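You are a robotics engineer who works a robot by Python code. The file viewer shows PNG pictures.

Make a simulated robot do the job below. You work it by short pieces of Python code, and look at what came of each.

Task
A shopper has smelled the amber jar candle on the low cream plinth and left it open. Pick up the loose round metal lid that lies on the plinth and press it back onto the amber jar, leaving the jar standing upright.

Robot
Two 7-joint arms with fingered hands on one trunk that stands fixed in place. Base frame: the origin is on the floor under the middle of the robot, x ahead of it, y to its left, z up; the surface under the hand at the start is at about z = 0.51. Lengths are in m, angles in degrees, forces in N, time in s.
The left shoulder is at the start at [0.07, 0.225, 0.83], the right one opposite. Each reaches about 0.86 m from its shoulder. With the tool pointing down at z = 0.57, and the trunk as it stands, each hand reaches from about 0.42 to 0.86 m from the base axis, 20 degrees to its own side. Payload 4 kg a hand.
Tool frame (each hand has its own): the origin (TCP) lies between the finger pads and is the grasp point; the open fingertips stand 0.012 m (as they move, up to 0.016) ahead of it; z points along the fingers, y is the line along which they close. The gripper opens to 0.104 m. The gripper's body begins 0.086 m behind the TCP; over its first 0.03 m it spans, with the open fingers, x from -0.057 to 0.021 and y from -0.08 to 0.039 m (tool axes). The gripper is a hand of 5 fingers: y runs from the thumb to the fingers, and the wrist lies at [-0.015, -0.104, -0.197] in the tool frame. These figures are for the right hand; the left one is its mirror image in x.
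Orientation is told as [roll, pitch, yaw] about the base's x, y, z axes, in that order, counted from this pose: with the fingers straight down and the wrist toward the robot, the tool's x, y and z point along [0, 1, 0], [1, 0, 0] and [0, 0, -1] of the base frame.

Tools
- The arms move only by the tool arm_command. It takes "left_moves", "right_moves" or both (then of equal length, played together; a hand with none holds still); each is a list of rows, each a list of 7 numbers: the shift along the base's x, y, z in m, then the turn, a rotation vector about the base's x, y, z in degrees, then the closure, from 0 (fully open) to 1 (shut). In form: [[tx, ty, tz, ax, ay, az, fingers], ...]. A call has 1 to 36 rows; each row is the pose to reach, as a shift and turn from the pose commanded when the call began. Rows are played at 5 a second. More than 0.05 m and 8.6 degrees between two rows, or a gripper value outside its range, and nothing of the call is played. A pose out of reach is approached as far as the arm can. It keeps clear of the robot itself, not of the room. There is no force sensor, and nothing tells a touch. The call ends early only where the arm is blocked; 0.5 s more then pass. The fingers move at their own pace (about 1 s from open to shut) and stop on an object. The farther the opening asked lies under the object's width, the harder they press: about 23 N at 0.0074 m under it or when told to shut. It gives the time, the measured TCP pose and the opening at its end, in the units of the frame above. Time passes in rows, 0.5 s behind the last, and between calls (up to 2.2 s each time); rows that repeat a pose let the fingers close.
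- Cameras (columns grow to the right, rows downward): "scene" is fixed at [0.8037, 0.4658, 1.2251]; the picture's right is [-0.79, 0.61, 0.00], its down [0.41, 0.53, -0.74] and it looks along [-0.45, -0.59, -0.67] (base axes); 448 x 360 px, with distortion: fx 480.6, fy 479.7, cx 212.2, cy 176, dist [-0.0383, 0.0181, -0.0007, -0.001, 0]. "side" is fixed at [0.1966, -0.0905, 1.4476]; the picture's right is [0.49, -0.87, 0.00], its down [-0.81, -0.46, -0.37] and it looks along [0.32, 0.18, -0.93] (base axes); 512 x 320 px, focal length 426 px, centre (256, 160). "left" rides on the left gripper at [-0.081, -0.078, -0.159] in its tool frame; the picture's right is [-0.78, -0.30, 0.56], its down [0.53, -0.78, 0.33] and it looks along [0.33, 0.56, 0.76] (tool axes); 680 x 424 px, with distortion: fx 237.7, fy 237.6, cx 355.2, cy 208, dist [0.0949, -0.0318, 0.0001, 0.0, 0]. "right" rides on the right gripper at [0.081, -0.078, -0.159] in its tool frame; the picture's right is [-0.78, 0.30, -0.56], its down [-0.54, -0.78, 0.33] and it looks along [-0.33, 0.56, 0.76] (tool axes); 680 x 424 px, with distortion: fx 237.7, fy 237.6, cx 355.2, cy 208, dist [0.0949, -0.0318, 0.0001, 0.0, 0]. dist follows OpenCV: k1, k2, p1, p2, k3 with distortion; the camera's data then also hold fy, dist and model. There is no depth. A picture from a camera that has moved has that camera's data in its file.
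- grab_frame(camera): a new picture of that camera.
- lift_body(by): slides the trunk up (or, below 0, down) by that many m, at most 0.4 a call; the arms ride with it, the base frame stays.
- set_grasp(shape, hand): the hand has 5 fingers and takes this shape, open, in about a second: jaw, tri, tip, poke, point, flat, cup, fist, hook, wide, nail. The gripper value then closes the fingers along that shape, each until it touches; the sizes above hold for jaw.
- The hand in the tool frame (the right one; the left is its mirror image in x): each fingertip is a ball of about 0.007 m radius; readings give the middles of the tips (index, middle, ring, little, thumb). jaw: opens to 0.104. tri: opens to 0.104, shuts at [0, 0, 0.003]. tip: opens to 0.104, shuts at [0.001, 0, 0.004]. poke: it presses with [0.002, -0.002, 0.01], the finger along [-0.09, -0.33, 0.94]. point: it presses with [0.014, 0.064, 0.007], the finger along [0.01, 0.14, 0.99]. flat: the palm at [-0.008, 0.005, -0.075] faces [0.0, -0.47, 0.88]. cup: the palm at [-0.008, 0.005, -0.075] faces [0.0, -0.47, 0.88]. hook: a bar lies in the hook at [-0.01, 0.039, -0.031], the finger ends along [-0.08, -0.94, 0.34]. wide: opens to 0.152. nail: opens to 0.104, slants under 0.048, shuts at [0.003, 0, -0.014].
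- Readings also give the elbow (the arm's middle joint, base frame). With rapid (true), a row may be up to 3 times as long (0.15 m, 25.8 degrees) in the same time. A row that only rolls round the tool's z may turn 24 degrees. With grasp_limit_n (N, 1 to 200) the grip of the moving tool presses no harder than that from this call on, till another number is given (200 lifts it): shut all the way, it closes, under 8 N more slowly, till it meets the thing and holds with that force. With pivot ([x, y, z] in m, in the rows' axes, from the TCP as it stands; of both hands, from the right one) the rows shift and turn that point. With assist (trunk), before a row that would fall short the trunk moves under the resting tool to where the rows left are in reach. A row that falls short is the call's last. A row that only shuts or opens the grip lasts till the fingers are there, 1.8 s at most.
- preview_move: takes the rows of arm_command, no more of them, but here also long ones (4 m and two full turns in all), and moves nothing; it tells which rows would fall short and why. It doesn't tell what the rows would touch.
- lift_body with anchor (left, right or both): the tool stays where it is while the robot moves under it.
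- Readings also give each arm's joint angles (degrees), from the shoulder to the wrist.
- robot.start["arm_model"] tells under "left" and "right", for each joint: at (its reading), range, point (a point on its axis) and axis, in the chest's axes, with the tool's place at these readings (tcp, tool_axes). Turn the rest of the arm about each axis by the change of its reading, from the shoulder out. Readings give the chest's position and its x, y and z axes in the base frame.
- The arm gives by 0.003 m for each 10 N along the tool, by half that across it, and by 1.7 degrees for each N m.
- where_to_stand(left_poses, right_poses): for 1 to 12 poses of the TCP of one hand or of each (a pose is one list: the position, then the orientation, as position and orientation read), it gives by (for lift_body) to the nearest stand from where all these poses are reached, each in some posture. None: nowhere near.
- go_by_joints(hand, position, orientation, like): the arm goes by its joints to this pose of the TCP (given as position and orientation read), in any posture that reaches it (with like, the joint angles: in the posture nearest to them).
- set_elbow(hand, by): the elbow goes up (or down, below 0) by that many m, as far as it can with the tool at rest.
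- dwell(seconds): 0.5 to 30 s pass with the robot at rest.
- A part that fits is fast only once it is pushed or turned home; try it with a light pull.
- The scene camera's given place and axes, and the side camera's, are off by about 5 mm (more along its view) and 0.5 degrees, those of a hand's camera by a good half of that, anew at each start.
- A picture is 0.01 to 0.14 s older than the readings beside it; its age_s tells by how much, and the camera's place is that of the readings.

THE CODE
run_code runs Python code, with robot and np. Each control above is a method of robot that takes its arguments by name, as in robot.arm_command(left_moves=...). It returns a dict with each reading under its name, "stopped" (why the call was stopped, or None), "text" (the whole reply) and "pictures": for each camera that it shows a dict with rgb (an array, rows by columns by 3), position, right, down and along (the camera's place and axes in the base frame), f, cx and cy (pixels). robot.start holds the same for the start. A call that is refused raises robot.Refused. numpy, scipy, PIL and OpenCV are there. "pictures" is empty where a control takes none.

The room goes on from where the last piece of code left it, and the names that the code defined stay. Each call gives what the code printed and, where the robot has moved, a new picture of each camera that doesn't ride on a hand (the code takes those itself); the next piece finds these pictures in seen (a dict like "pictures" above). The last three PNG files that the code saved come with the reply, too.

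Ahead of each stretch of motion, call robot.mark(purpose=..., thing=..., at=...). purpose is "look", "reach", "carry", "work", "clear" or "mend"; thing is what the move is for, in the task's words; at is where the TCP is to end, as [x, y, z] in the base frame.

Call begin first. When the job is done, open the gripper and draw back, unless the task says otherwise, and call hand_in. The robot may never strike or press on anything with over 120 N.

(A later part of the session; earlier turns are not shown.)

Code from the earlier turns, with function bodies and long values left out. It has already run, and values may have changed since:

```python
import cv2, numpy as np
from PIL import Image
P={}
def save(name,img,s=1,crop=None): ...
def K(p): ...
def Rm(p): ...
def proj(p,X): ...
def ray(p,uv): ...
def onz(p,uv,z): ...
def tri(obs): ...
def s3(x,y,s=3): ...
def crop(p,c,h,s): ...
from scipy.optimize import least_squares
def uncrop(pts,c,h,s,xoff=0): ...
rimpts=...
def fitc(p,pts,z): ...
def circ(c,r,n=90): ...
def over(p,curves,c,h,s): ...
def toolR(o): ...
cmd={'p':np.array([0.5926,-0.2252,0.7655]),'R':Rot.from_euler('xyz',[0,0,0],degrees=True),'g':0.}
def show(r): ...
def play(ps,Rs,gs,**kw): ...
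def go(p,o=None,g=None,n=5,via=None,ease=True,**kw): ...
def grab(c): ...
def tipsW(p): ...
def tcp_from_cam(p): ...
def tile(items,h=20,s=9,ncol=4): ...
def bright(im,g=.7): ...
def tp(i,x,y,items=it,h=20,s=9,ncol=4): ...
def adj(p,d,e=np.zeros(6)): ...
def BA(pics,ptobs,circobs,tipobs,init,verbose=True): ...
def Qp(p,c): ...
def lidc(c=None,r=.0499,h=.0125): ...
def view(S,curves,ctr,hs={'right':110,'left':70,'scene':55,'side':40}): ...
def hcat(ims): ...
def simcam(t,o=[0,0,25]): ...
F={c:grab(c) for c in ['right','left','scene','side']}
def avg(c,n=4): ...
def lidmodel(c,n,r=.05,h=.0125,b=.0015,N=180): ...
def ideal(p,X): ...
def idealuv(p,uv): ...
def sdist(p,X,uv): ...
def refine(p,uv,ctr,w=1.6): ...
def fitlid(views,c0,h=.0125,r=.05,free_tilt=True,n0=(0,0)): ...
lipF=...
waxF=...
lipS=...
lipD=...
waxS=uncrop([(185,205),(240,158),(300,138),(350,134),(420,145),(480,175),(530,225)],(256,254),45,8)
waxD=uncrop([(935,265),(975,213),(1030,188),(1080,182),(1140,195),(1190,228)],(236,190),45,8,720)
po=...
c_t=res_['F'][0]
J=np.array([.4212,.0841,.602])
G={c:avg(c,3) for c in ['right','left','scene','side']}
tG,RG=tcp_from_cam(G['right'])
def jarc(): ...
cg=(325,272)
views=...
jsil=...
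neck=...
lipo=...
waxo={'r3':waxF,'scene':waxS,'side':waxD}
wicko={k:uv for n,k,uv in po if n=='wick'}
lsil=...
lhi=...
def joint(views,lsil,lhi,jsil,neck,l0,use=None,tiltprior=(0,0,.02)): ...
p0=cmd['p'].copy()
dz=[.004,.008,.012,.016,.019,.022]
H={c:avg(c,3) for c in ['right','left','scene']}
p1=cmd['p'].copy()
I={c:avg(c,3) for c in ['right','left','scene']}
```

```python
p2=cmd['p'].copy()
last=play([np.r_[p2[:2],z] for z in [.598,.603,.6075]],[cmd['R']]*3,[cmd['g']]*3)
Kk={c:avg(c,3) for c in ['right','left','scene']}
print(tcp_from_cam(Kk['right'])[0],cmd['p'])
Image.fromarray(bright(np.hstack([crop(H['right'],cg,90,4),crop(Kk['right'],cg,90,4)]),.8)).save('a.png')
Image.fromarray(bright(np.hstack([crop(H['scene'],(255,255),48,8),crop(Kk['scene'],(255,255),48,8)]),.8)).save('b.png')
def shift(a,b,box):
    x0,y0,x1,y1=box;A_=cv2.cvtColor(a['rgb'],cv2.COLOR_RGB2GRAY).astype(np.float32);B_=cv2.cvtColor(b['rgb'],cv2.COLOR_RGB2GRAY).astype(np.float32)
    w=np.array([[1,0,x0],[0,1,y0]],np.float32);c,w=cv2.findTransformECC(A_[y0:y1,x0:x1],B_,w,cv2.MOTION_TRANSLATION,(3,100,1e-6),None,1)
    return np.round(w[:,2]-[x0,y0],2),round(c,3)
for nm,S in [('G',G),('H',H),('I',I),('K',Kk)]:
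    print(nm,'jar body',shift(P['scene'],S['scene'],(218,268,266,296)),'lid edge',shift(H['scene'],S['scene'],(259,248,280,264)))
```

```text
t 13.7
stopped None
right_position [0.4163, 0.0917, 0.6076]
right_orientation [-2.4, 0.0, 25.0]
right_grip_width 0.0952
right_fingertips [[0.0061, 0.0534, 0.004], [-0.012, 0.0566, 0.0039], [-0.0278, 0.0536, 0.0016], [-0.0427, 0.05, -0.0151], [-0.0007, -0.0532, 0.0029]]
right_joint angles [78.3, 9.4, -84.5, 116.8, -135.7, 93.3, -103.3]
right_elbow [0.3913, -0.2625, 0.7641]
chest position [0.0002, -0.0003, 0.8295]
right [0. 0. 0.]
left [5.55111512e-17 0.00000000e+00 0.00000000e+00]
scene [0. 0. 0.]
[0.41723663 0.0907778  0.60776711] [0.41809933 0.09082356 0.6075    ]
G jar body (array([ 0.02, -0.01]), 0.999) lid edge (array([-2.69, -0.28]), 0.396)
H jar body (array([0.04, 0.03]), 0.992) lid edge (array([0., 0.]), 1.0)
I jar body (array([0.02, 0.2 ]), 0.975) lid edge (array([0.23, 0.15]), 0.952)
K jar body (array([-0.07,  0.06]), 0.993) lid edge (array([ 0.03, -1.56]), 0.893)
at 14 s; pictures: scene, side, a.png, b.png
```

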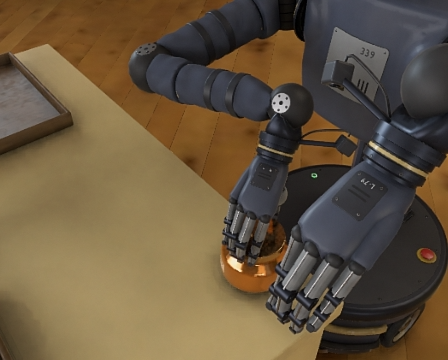

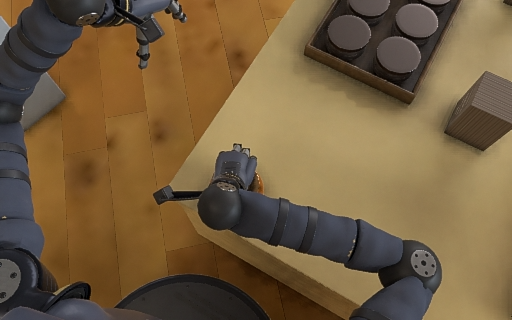

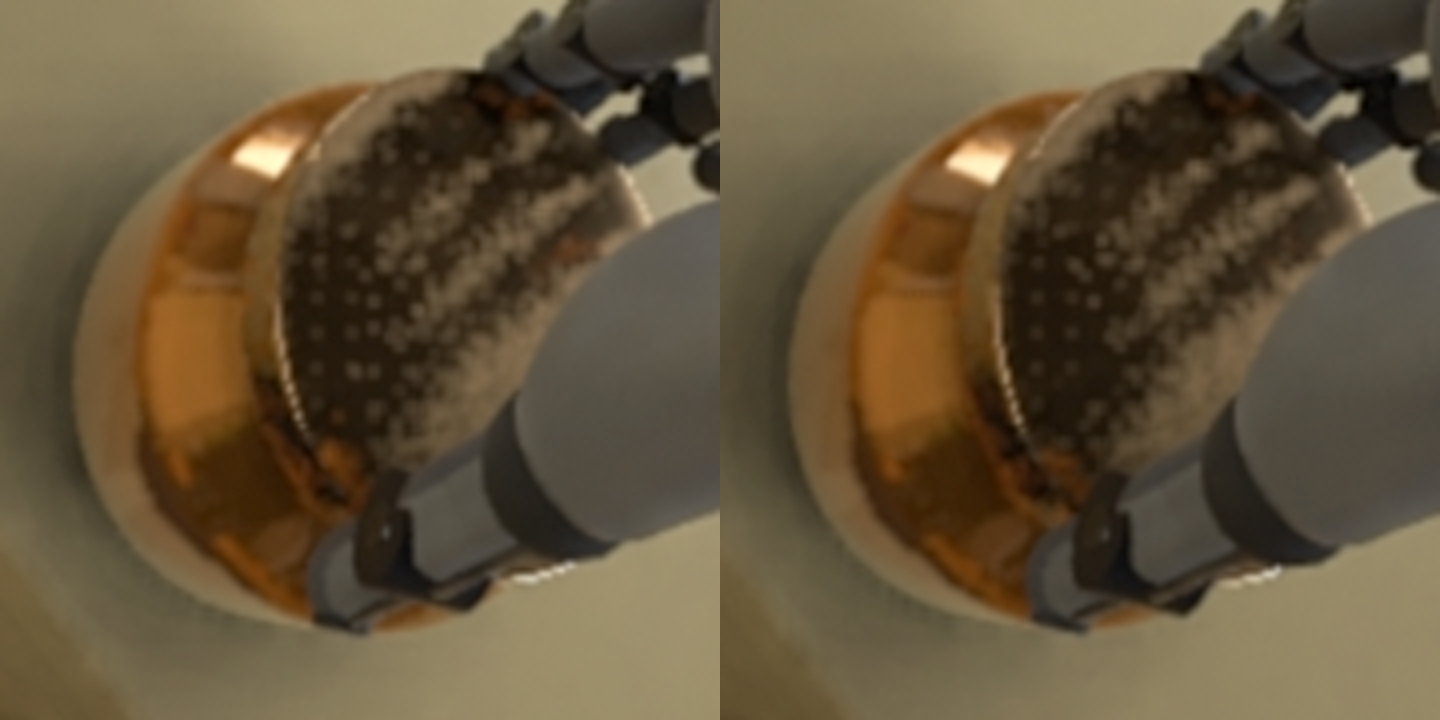

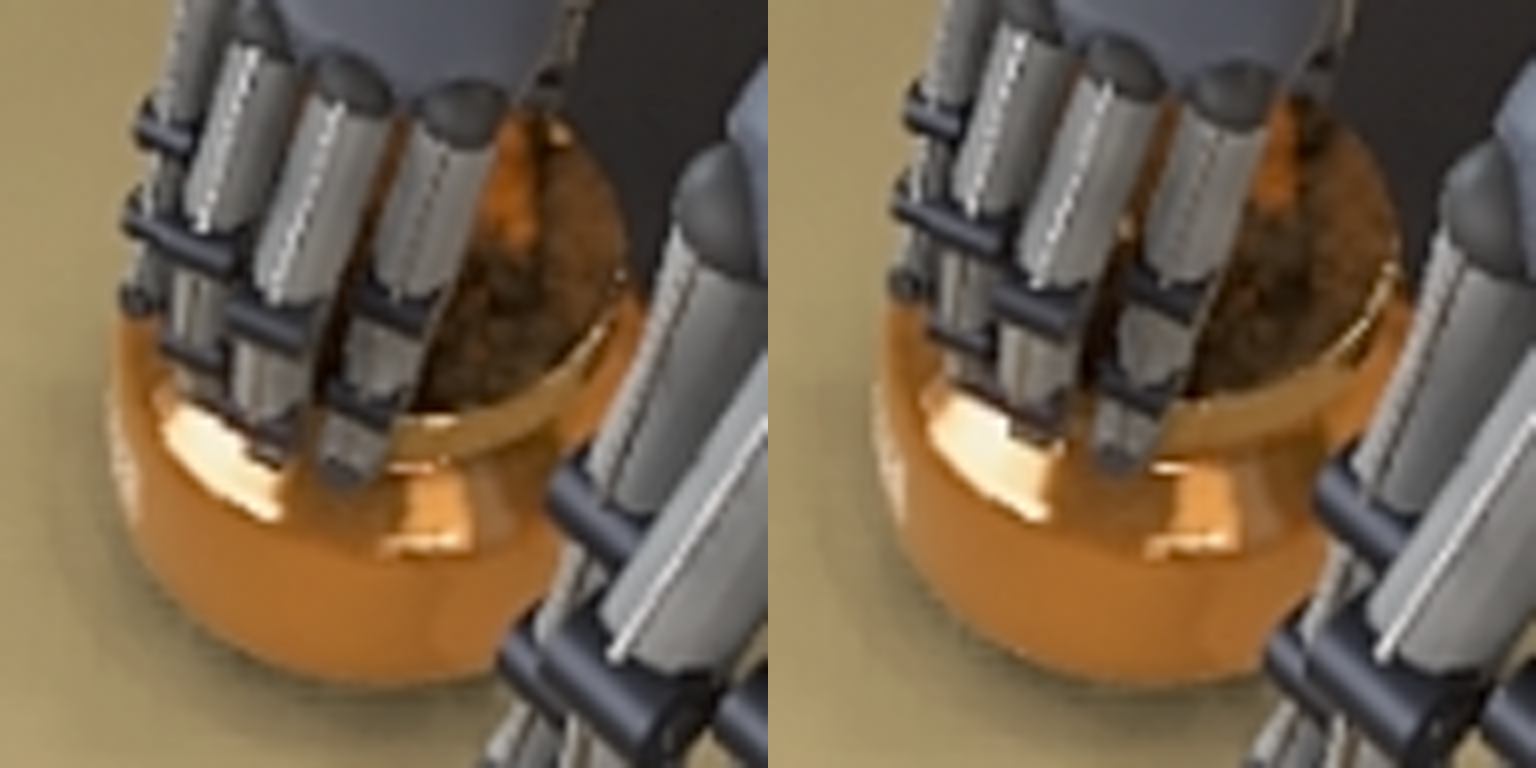

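```python
vI=dict(views);vI['r4']=Qp(I['right'],'right')
jsI=dict(jsil);jsI['r4']=uncrop([(640,151),(570,157),(490,183),(410,230),(320,295),(250,355),(190,440),(148,550),(131,670),(140,790),(175,890),(240,980),(320,1045),(420,1088),(520,1110),(690,1122),(760,1108)],cg,90,7)
nI={k:v for k,v in neck.items() if k!='r4'}
lsI={'r4':uncrop([(660,160),(710,133),(770,122),(815,124),(1045,235),(495,310),(455,390),(435,480),(433,560),(445,660)],cg,90,7),
'scene':uncrop([(900,258),(950,310),(990,375),(1015,450),(660,815),(740,810),(810,785),(880,745),(940,685)],(255,250),48,13)}
lhI={'r4':uncrop([(625,192),(590,230),(492,550),(503,630),(525,715),(555,780),(1120,340),(1138,380),(915,1030),(965,1017),(1015,996)],cg,90,7),
'scene':uncrop([(1008,515),(992,575),(965,615),(925,662),(725,746)],(255,250),48,13)}
QsI,jI,lI=joint(vI,lsI,lhI,jsI,nI,J+[0,0,.002],tiltprior=(0,0,.03))
# rim top from its outer outline in the first scene picture
for z in [.600,.601,.602,.603,.604]:
    print(z,np.round(np.linalg.norm(onz(QsI['scene'],rimpts['scene'],z)[:,:2]-J[:2],axis=1)*1e3,1))
M=lidmodel(lI[:3],[lI[3],lI[4],1],lI[5],lI[6],N=90)
q=dict(QsI['scene']);q['rgb']=P['scene']['rgb'];a=over(q,[M[0],M[3]],(255,250),48,8);q['rgb']=I['scene']['rgb'];b=over(q,[M[0],M[3]],(255,250),48,8)
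Image.fromarray(np.hstack([a,b])).save('a.png')
```

```text
jar [0.0603 0.563  0.5245 0.0601 0.0458 0.5797 0.0447 0.6008 0.0438 0.5798
 0.5799]
lid - J mm [1.21 0.22 1.43] +- [0.48 0.37 1.53] tilt [0.52 0.03] [0.0501 0.0131]
{'pr': 0.3, 'jsr4': 0.53, 'jsscene': 1.15, 'jsleft': 0.61, 'jsside': 0.25, 'jsr3': 0.98, 'nkscene': 0.42, 'nkleft': 0.53, 'lipr3': 1.25, 'lipscene': 0.43, 'lipside': 0.44, 'lipleft': 1.12, 'wxr3': 0.74, 'wxscene': 0.3, 'wxside': 0.41, 'wkr3': 0.42, 'wkscene': 0.04, 'wkside': 0.51, 'lsr4': 0.42, 'lsscene': 0.55, 'lhr4': 0.43, 'lhscene': 0.4, 'lp': 0.28}
0.6 [46.9 46.2 46.  47.1 48.  48.1 47.  46.2 46.1 45.9 47.2 47.1 46.3 45.3
 44.7 45.8]
0.601 [47.  46.  45.4 46.3 47.  47.2 46.3 45.8 46.  46.2 47.7 47.8 47.1 46.1
 45.3 46.1]
0.602 [47.1 45.8 44.9 45.4 46.1 46.3 45.6 45.5 45.9 46.4 48.3 48.5 47.9 46.9
 45.9 46.4]
0.603 [47.2 45.7 44.3 44.6 45.2 45.4 44.9 45.1 45.8 46.7 48.8 49.3 48.6 47.6
 46.5 46.8]
0.604 [47.3 45.5 43.7 43.7 44.2 44.5 44.2 44.7 45.8 46.9 49.4 50.  49.4 48.4
 47.1 47.1]
at 14 s; pictures: a.png
```

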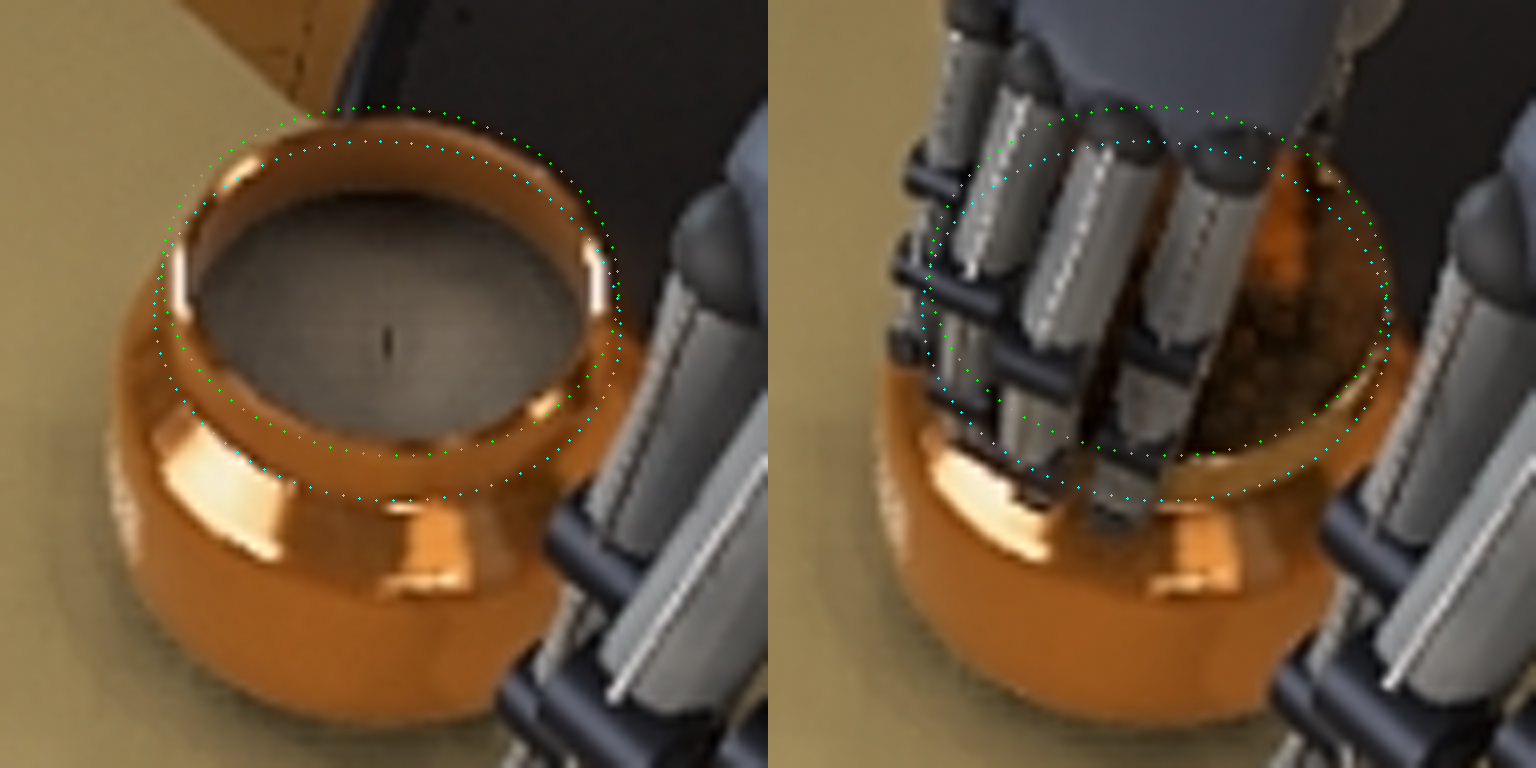

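```python
robot.mark(purpose='work',thing='round metal lid onto the amber jar',at=[0.417,0.090,0.600])
zs=[.603,.598,.593,.588,.585]
ps=[np.r_[p2[:2]+np.array([-.0005,0])+np.array([-.0018,-.0018])*max(0,.602-z)/.017,z] for z in zs]
last=play(ps,[cmd['R']]*5,[cmd['g']]*5)
L2={c:avg(c,3) for c in ['right','left','scene']}
print(tcp_from_cam(L2['right'])[0],cmd['p'])
Image.fromarray(bright(np.hstack([crop(I['right'],cg,90,4),crop(L2['right'],cg,90,4)]),.8)).save('a.png')
Image.fromarray(bright(np.hstack([crop(I['scene'],(255,255),48,8),crop(L2['scene'],(255,255),48,8)]),.8)).save('b.png')
for nm,S in [('I',I),('L',L2)]:
    print(nm,'jar body',shift(P['scene'],S['scene'],(218,272,266,296)),'lid edge',shift(H['scene'],S['scene'],(259,248,280,264)))
```

```text
t 15.2
stopped None
right_position [0.4166, 0.091, 0.5986]
right_orientation [-2.2, -1.1, 24.8]
right_grip_width 0.095
right_fingertips [[0.0062, 0.0548, 0.0037], [-0.0117, 0.0573, 0.0034], [-0.0271, 0.0541, 0.0002], [-0.0427, 0.05, -0.0151], [-0.0007, -0.0532, 0.0029]]
right_joint angles [77.4, 9.8, -86.1, 117.3, -138.3, 92.4, -102.2]
right_elbow [0.3911, -0.261, 0.7576]
chest position [-0.0006, -0.0007, 0.8283]
right [0. 0. 0.]
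left [5.55111512e-17 0.00000000e+00 1.11022302e-16]
scene [0. 0. 0.]
[0.41576437 0.09091586 0.59776395] [0.41579933 0.08902356 0.585     ]
I jar body (array([0.17, 0.04]), 0.979) lid edge (array([0.23, 0.15]), 0.952)
L jar body (array([-0.11,  0.04]), 0.992) lid edge (array([ 0.01, -0.24]), 0.91)
at 15 s; pictures: scene, side, a.png, b.png
```

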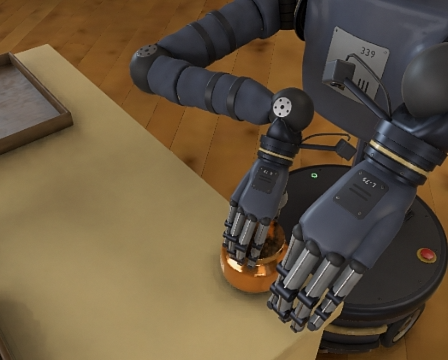

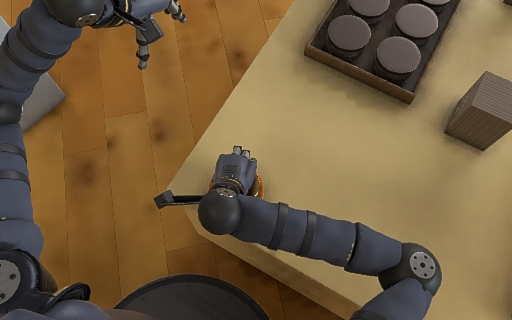

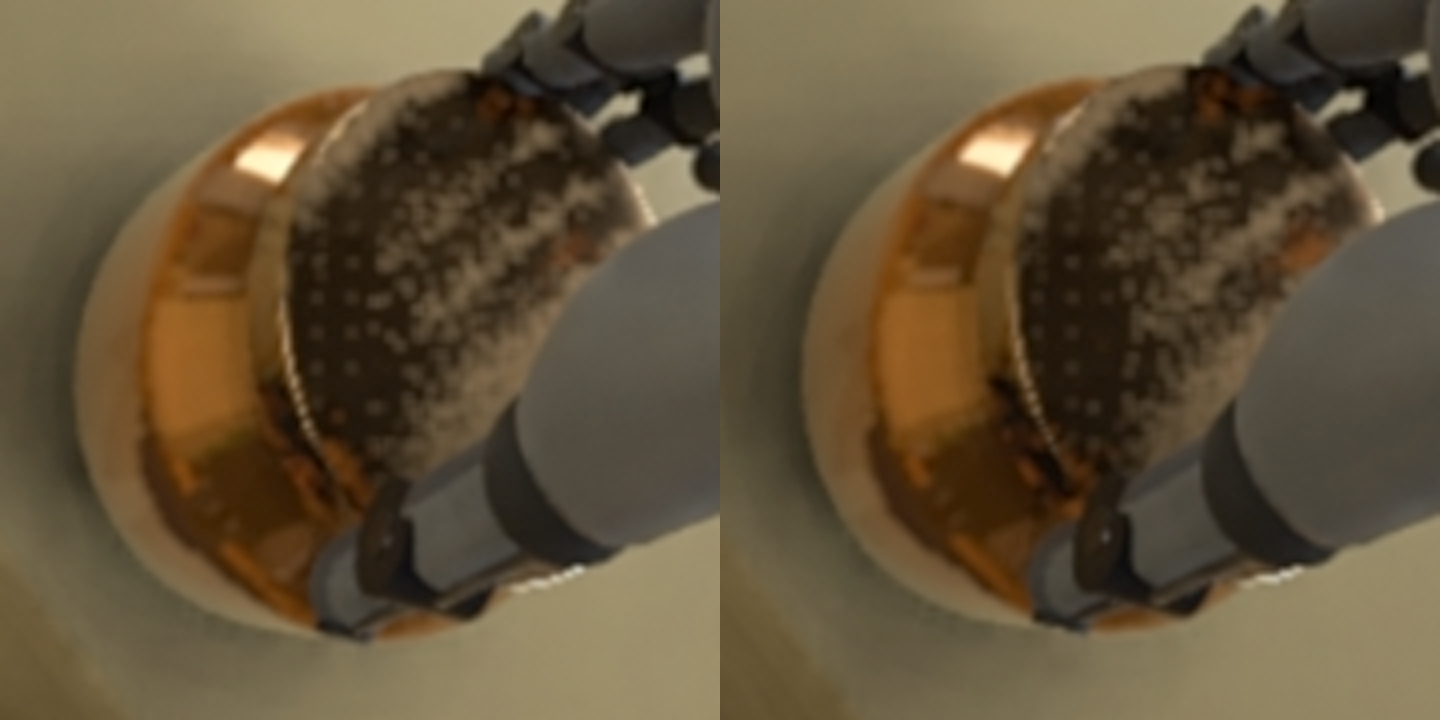

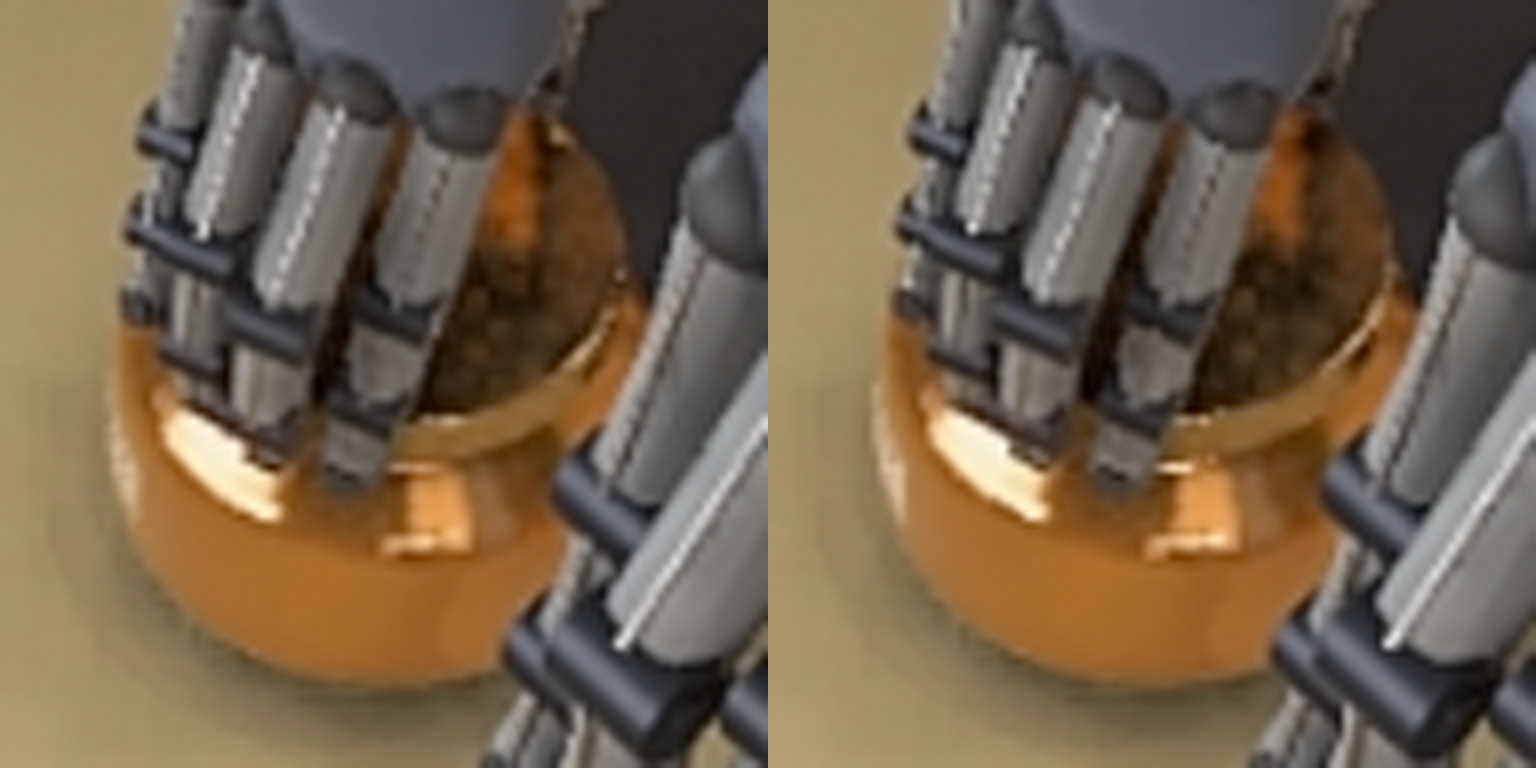

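```python
zs=[.591,.597,.6025]
ps=[np.r_[p2[:2]+np.array([-.0005,0])+np.array([-.0018,-.0018])*max(0,.602-z)/.017,z] for z in zs]
last=play(ps,[cmd['R']]*3,[cmd['g']]*3)
N={c:avg(c,3) for c in ['right','left','scene']}
print(tcp_from_cam(N['right'])[0],cmd['p'])
def rep(lst):
    for nm,S in lst:
        print(nm,'scene jar',shift(P['scene'],S['scene'],(218,272,266,296)),'lid',shift(H['scene'],S['scene'],(259,248,280,264)),
          '| hand jar',shift(H['right'],S['right'],(248,240,285,320)),'lid',shift(H['right'],S['right'],(299,245,318,295)))
rep([('H',H),('I',I),('K',Kk),('L',L2),('N',N)])
Image.fromarray(bright(np.hstack([crop(L2['right'],cg,90,4),crop(N['right'],cg,90,4)]),.8)).save('a.png')
Image.fromarray(bright(np.hstack([crop(L2['scene'],(255,255),48,8),crop(N['scene'],(255,255),48,8)]),.8)).save('b.png')
```

```text
t 16.2
stopped None
right_position [0.4171, 0.0912, 0.6023]
right_orientation [-2.4, 0.0, 24.9]
right_grip_width 0.0954
right_fingertips [[0.0064, 0.054, 0.0037], [-0.0117, 0.0573, 0.0034], [-0.0271, 0.0541, 0.0002], [-0.0427, 0.05, -0.0151], [0.0016, -0.053, 0.0047]]
right_joint angles [78.2, 9.6, -85.5, 116.8, -136.3, 92.6, -103.0]
right_elbow [0.3907, -0.2625, 0.7634]
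chest position [0.0002, 0.0006, 0.8301]
right [0. 0. 0.]
left [0. 0. 0.]
scene [0. 0. 0.]
[0.41702079 0.09042319 0.60198124] [0.41759933 0.09082356 0.6025    ]
H scene jar (array([0.03, 0.01]), 0.995) lid (array([0., 0.]), 1.0) | hand jar (array([0., 0.]), 1.0) lid (array([0., 0.]), 1.0)
I scene jar (array([0.17, 0.04]), 0.979) lid (array([0.23, 0.15]), 0.952) | hand jar (array([0.51, 1.69]), 0.991) lid (array([ 1.23, -0.55]), 0.956)
K scene jar (array([-0.09,  0.05]), 0.993) lid (array([ 0.03, -1.56]), 0.893) | hand jar (array([-1.28,  0.47]), 0.987) lid (array([-0.15,  0.98]), 0.97)
L scene jar (array([-0.11,  0.04]), 0.992) lid (array([ 0.01, -0.24]), 0.91) | hand jar (array([ 2.59, -0.23]), 0.983) lid (array([ 4.12, -1.1 ]), 0.929)
N scene jar (array([-0.1 ,  0.05]), 0.992) lid (array([-0.49, -0.05]), 0.951) | hand jar (array([-0.29, -0.22]), 0.995) lid (array([ 2.05, -0.45]), 0.954)
at 16 s; pictures: scene, side, a.png, b.png
```

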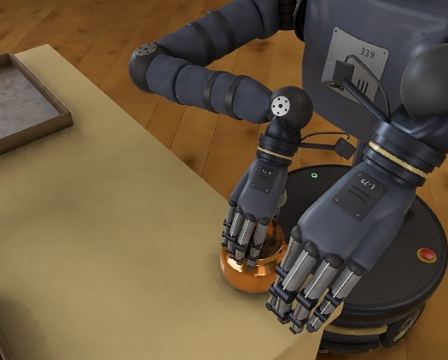

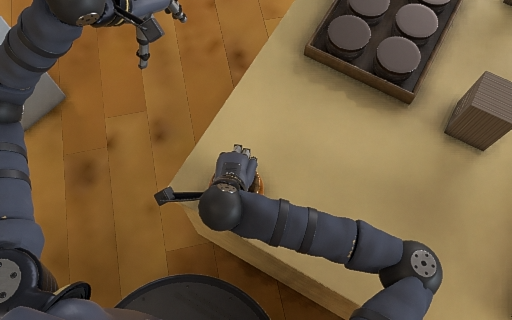

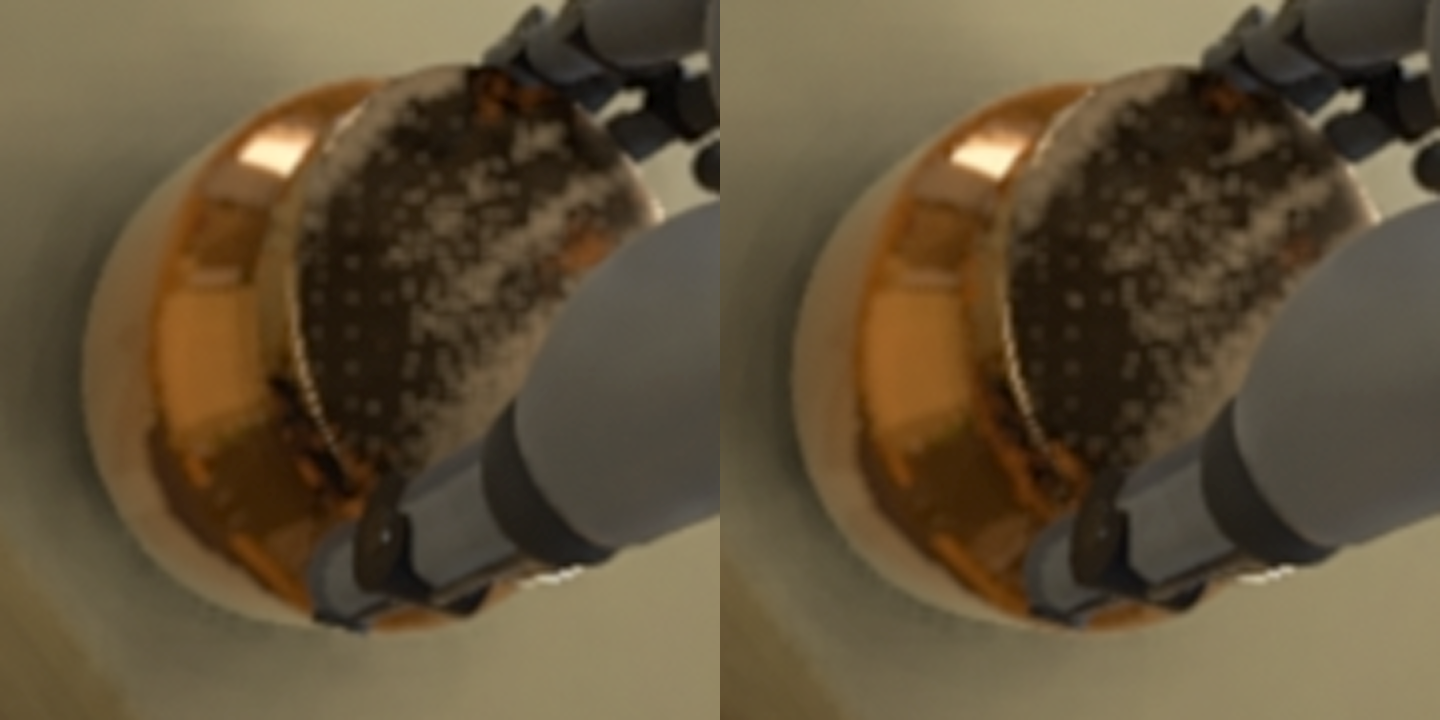

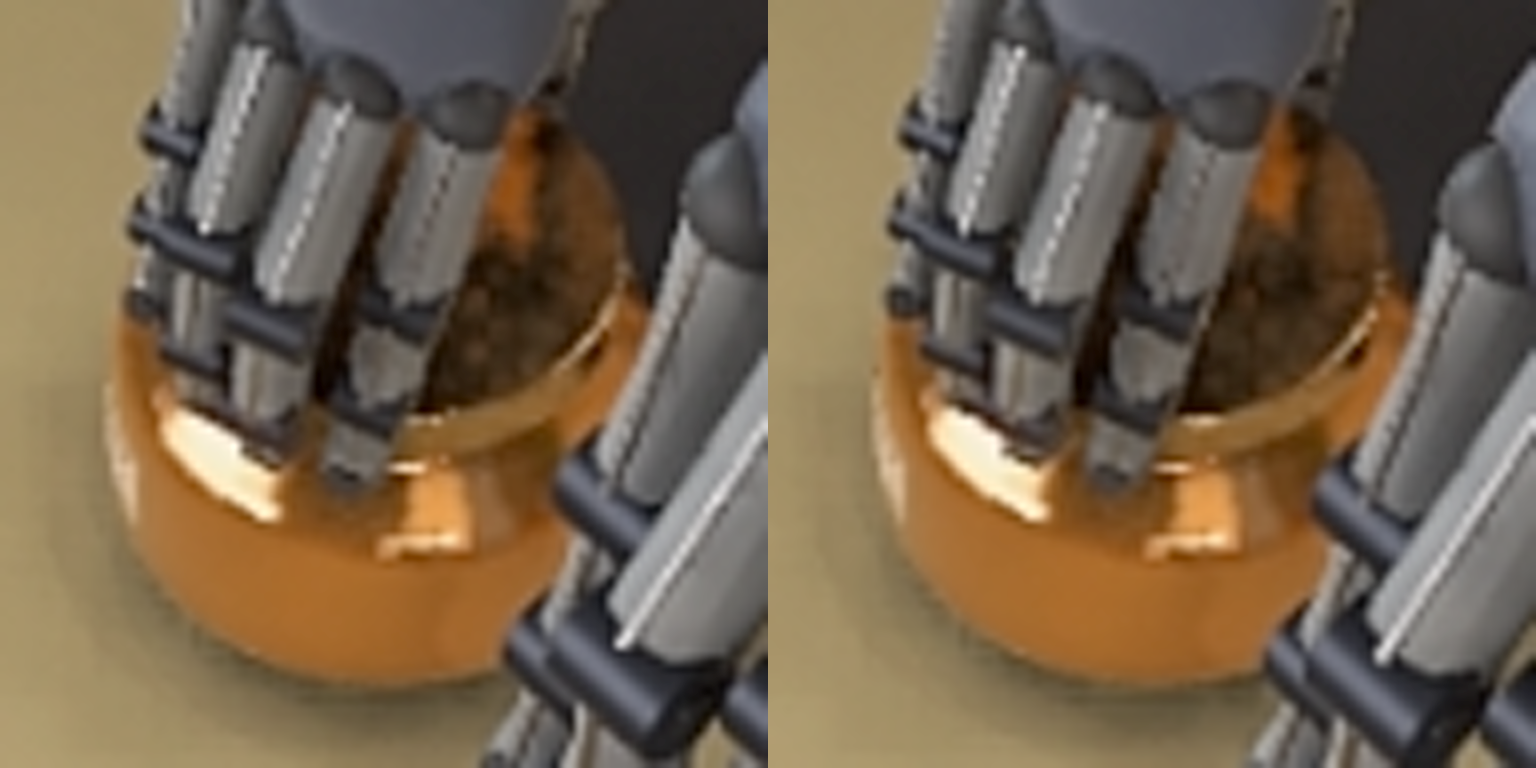

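```python
Image.fromarray(bright(crop(N['right'],cg,90,7),.8)).save('a.png')
Image.fromarray(bright(crop(N['scene'],(255,250),48,13),.8)).save('b.png')
Image.fromarray(bright(crop(L2['right'],cg,90,7),.8)).save('c.png')
```

```text
at 16 s; pictures: a.png, b.png, c.png
```

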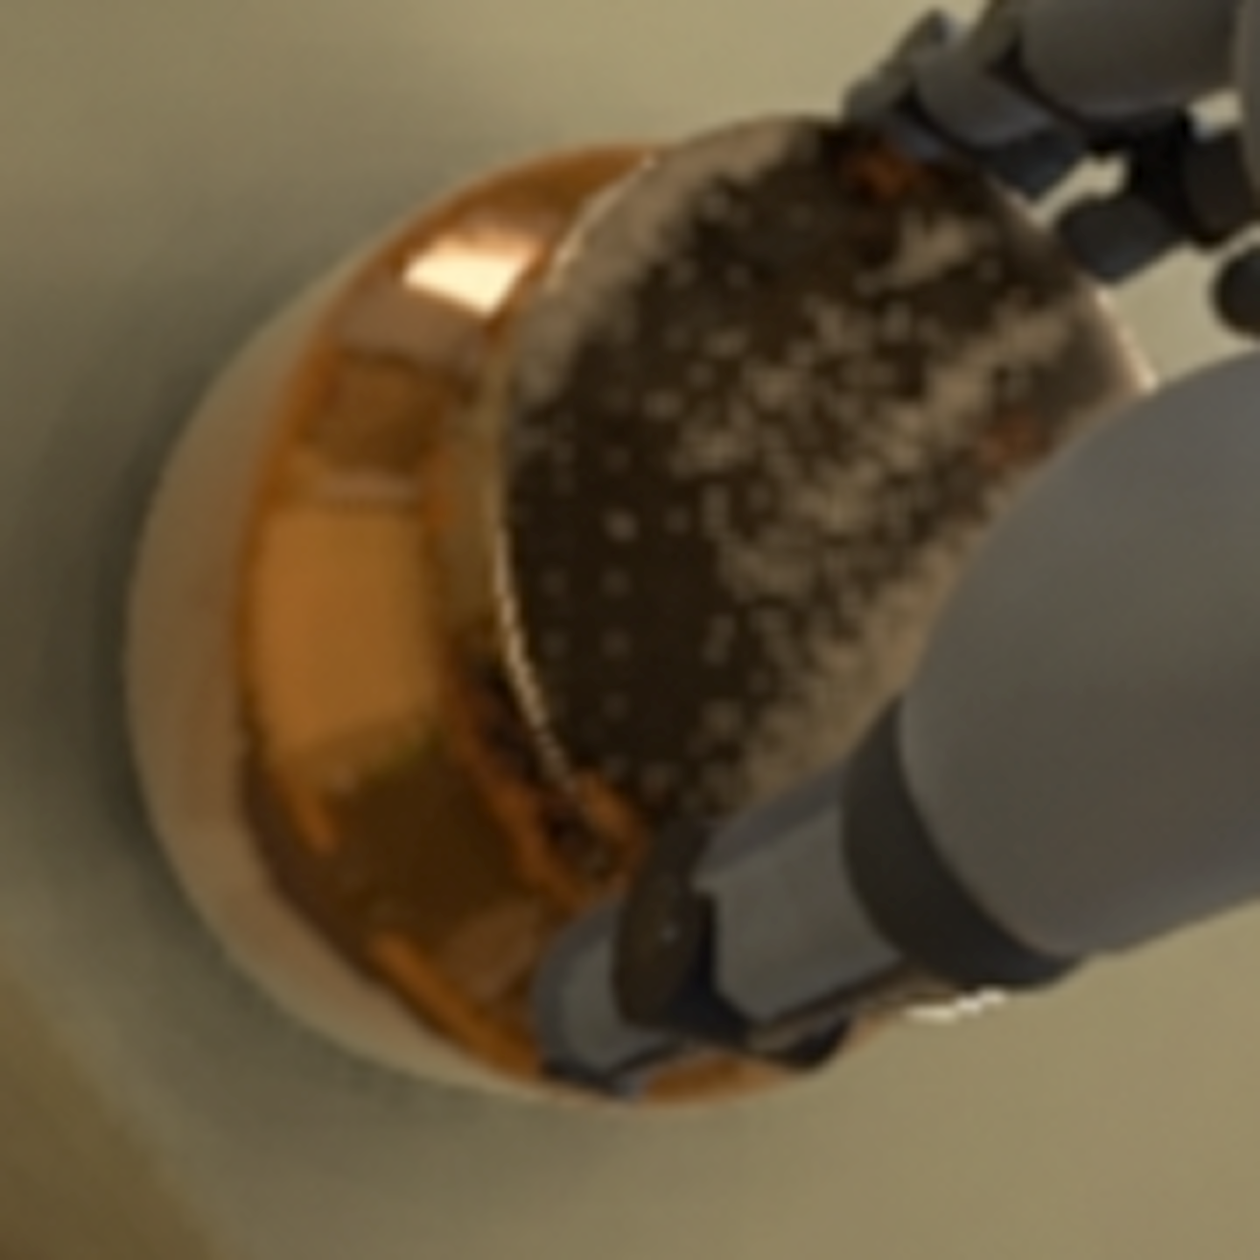

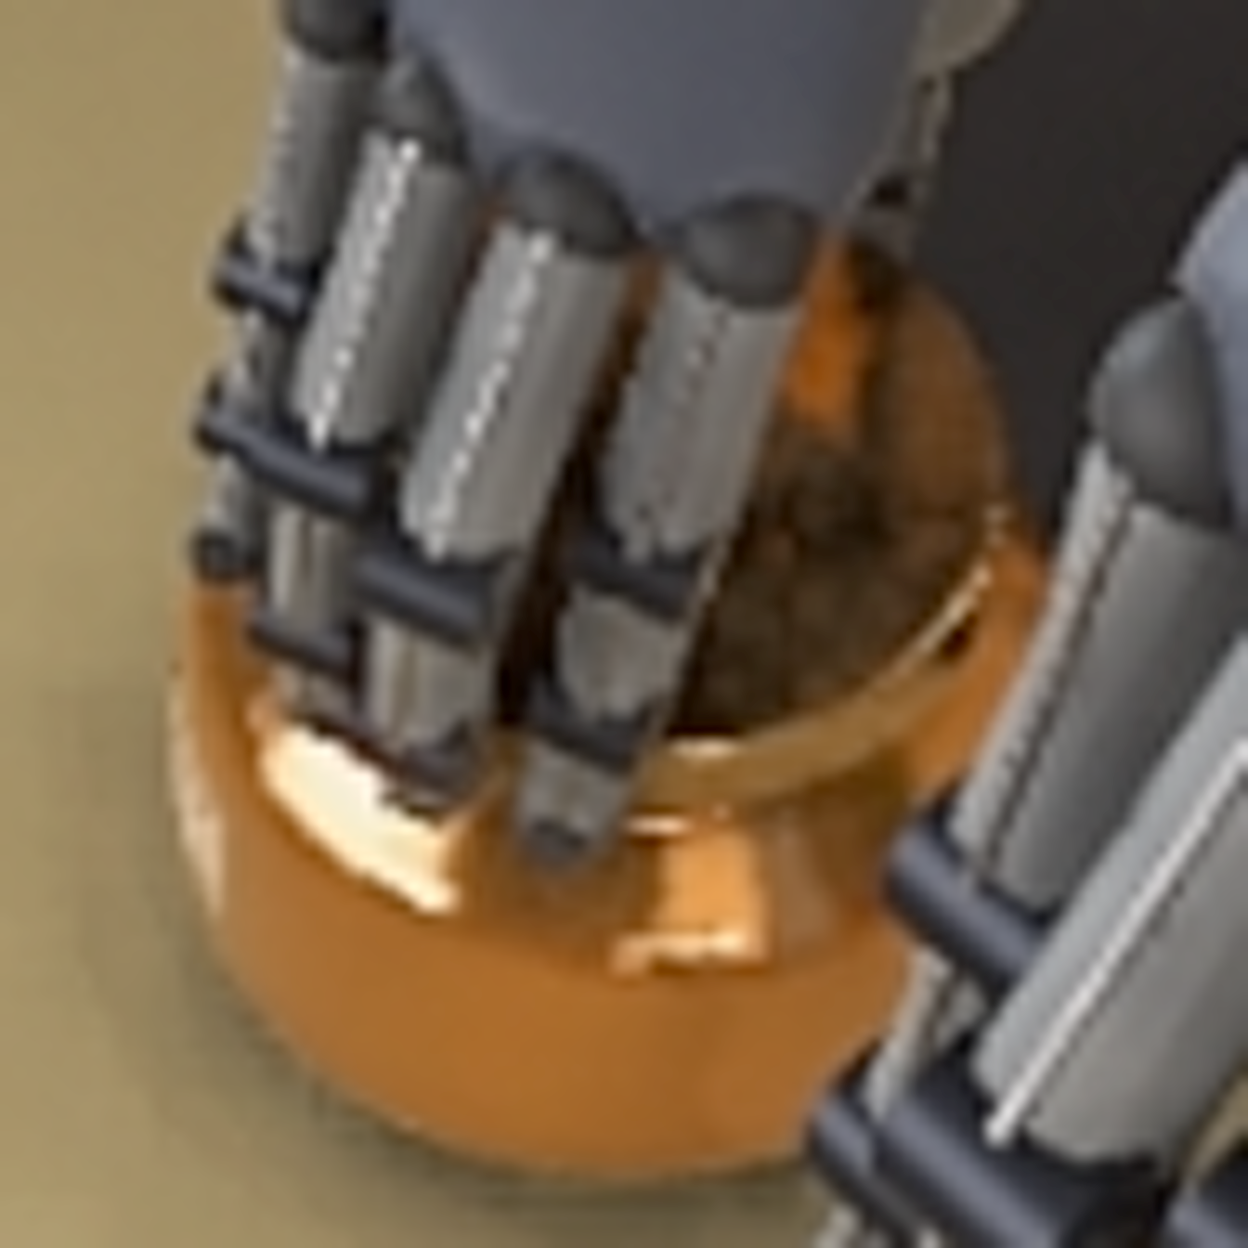

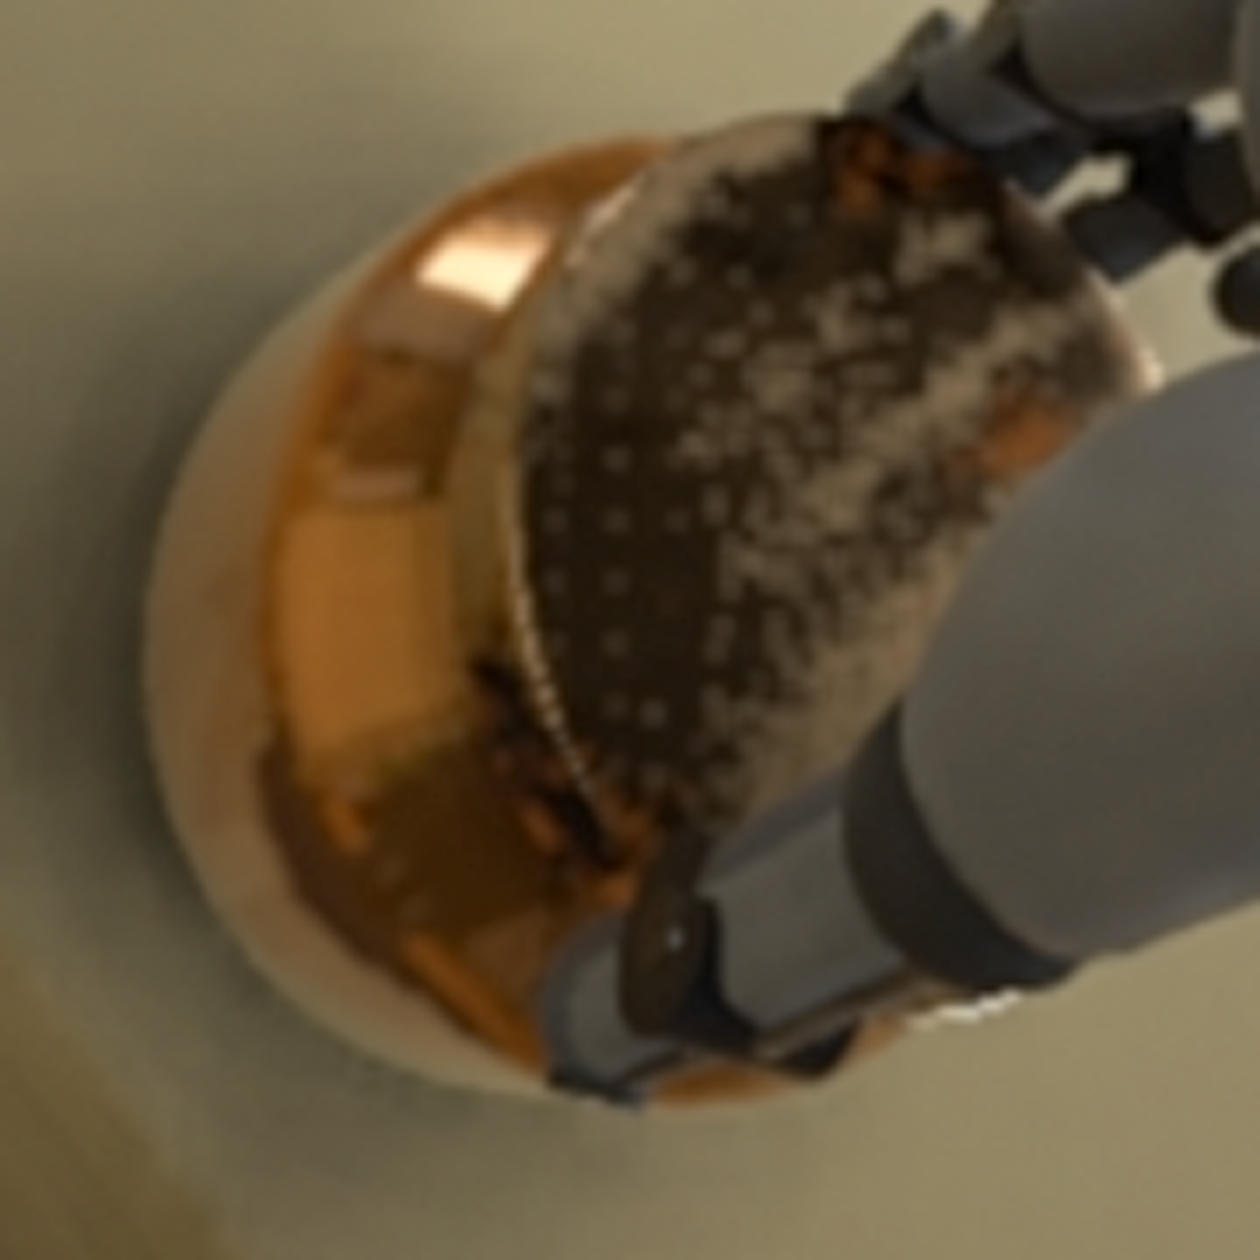

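```python
vN=dict(views);vN['r4']=Qp(N['right'],'right')
jsN=dict(jsil);jsN['r4']=uncrop([(640,143),(570,148),(490,175),(410,220),(320,285),(250,345),(185,430),(143,540),(126,660),(135,780),(170,880),(235,968),(320,1035),(420,1076),(520,1098),(680,1108),(760,1094)],cg,90,7)
lsN={'r4':uncrop([(670,150),(720,127),(780,116),(820,118),(1045,228),(500,320),(462,400),(443,490),(441,570),(455,660)],cg,90,7),
'scene':uncrop([(900,265),(945,315),(980,375),(1005,450),(660,812),(740,805),(810,780),(880,738),(935,680)],(255,250),48,13)}
lhN={'r4':uncrop([(650,163),(600,210),(560,268),(497,520),(508,610),(528,695),(565,785),(1105,300),(1135,360),(920,1014),(955,1010),(995,998)],cg,90,7),
'scene':uncrop([(997,518),(985,575),(962,608),(925,652),(710,746)],(255,250),48,13)}
QsN,jN,lN=joint(vN,lsN,lhN,jsN,nI,J+[0,0,.002],tiltprior=(0,0,.03))
```

```text
jar [0.0602 0.5635 0.5243 0.0601 0.0458 0.5797 0.0447 0.6008 0.0438 0.5798
 0.58  ]
lid - J mm [ 2.45 -0.46  2.09] +- [0.5  0.37 1.55] tilt [0.61 0.69] [0.0502 0.0127]
{'pr': 0.35, 'jsr4': 0.64, 'jsscene': 1.19, 'jsleft': 0.63, 'jsside': 0.25, 'jsr3': 0.98, 'nkscene': 0.42, 'nkleft': 0.53, 'lipr3': 1.27, 'lipscene': 0.43, 'lipside': 0.43, 'lipleft': 1.11, 'wxr3': 0.74, 'wxscene': 0.3, 'wxside': 0.41, 'wkr3': 0.4, 'wkscene': 0.06, 'wkside': 0.49, 'lsr4': 0.66, 'lsscene': 0.42, 'lhr4': 0.37, 'lhscene': 0.45, 'lp': 0.45}
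at 16 s; pictures: none, as the robot has not moved
```

```python
robot.mark(purpose='mend',thing='round metal lid on the amber jar',at=[0.415,0.091,0.601])
pc=cmd['p']+[-.0022,.0004,0]
last=play([pc,pc+[-.0002,-.0002,-.003]],[cmd['R']]*2,[cmd['g']]*2)
O={c:avg(c,3) for c in ['right','left','scene']}
print(tcp_from_cam(O['right'])[0],cmd['p'])
rep([('I',I),('L',L2),('N',N),('O',O)])
Image.fromarray(bright(crop(O['right'],cg,90,7),.8)).save('a.png')
Image.fromarray(bright(crop(O['scene'],(255,250),48,13),.8)).save('b.png')
```

```text
t 16.9
stopped None
right_position [0.4156, 0.0925, 0.6014]
right_orientation [-2.4, -0.2, 24.7]
right_grip_width 0.0954
right_fingertips [[0.0064, 0.054, 0.0037], [-0.0117, 0.0573, 0.0034], [-0.0271, 0.0541, 0.0002], [-0.0427, 0.05, -0.0151], [0.0016, -0.053, 0.0047]]
right_joint angles [78.1, 9.4, -85.7, 117.0, -136.6, 92.7, -102.5]
right_elbow [0.393, -0.2574, 0.7628]
chest position [0.0001, 0.0005, 0.8304]
right [0. 0. 0.]
left [0. 0. 0.]
scene [0. 0. 0.]
[0.4154574  0.09189597 0.60042489] [0.41519933 0.09102356 0.5995    ]
I scene jar (array([0.17, 0.04]), 0.979) lid (array([0.23, 0.15]), 0.952) | hand jar (array([0.51, 1.69]), 0.991) lid (array([ 1.23, -0.55]), 0.956)
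L scene jar (array([-0.11,  0.04]), 0.992) lid (array([ 0.01, -0.24]), 0.91) | hand jar (array([ 2.59, -0.23]), 0.983) lid (array([ 4.12, -1.1 ]), 0.929)
N scene jar (array([-0.1 ,  0.05]), 0.992) lid (array([-0.49, -0.05]), 0.951) | hand jar (array([-0.29, -0.22]), 0.995) lid (array([ 2.05, -0.45]), 0.954)
O scene jar (array([-0.12,  0.02]), 0.992) lid (array([ 0.42, -0.06]), 0.931) | hand jar (array([ 2.9 , -1.15]), 0.988) lid (array([ 2.16, -1.08]), 0.957)
at 17 s; pictures: scene, side, a.png, b.png
```

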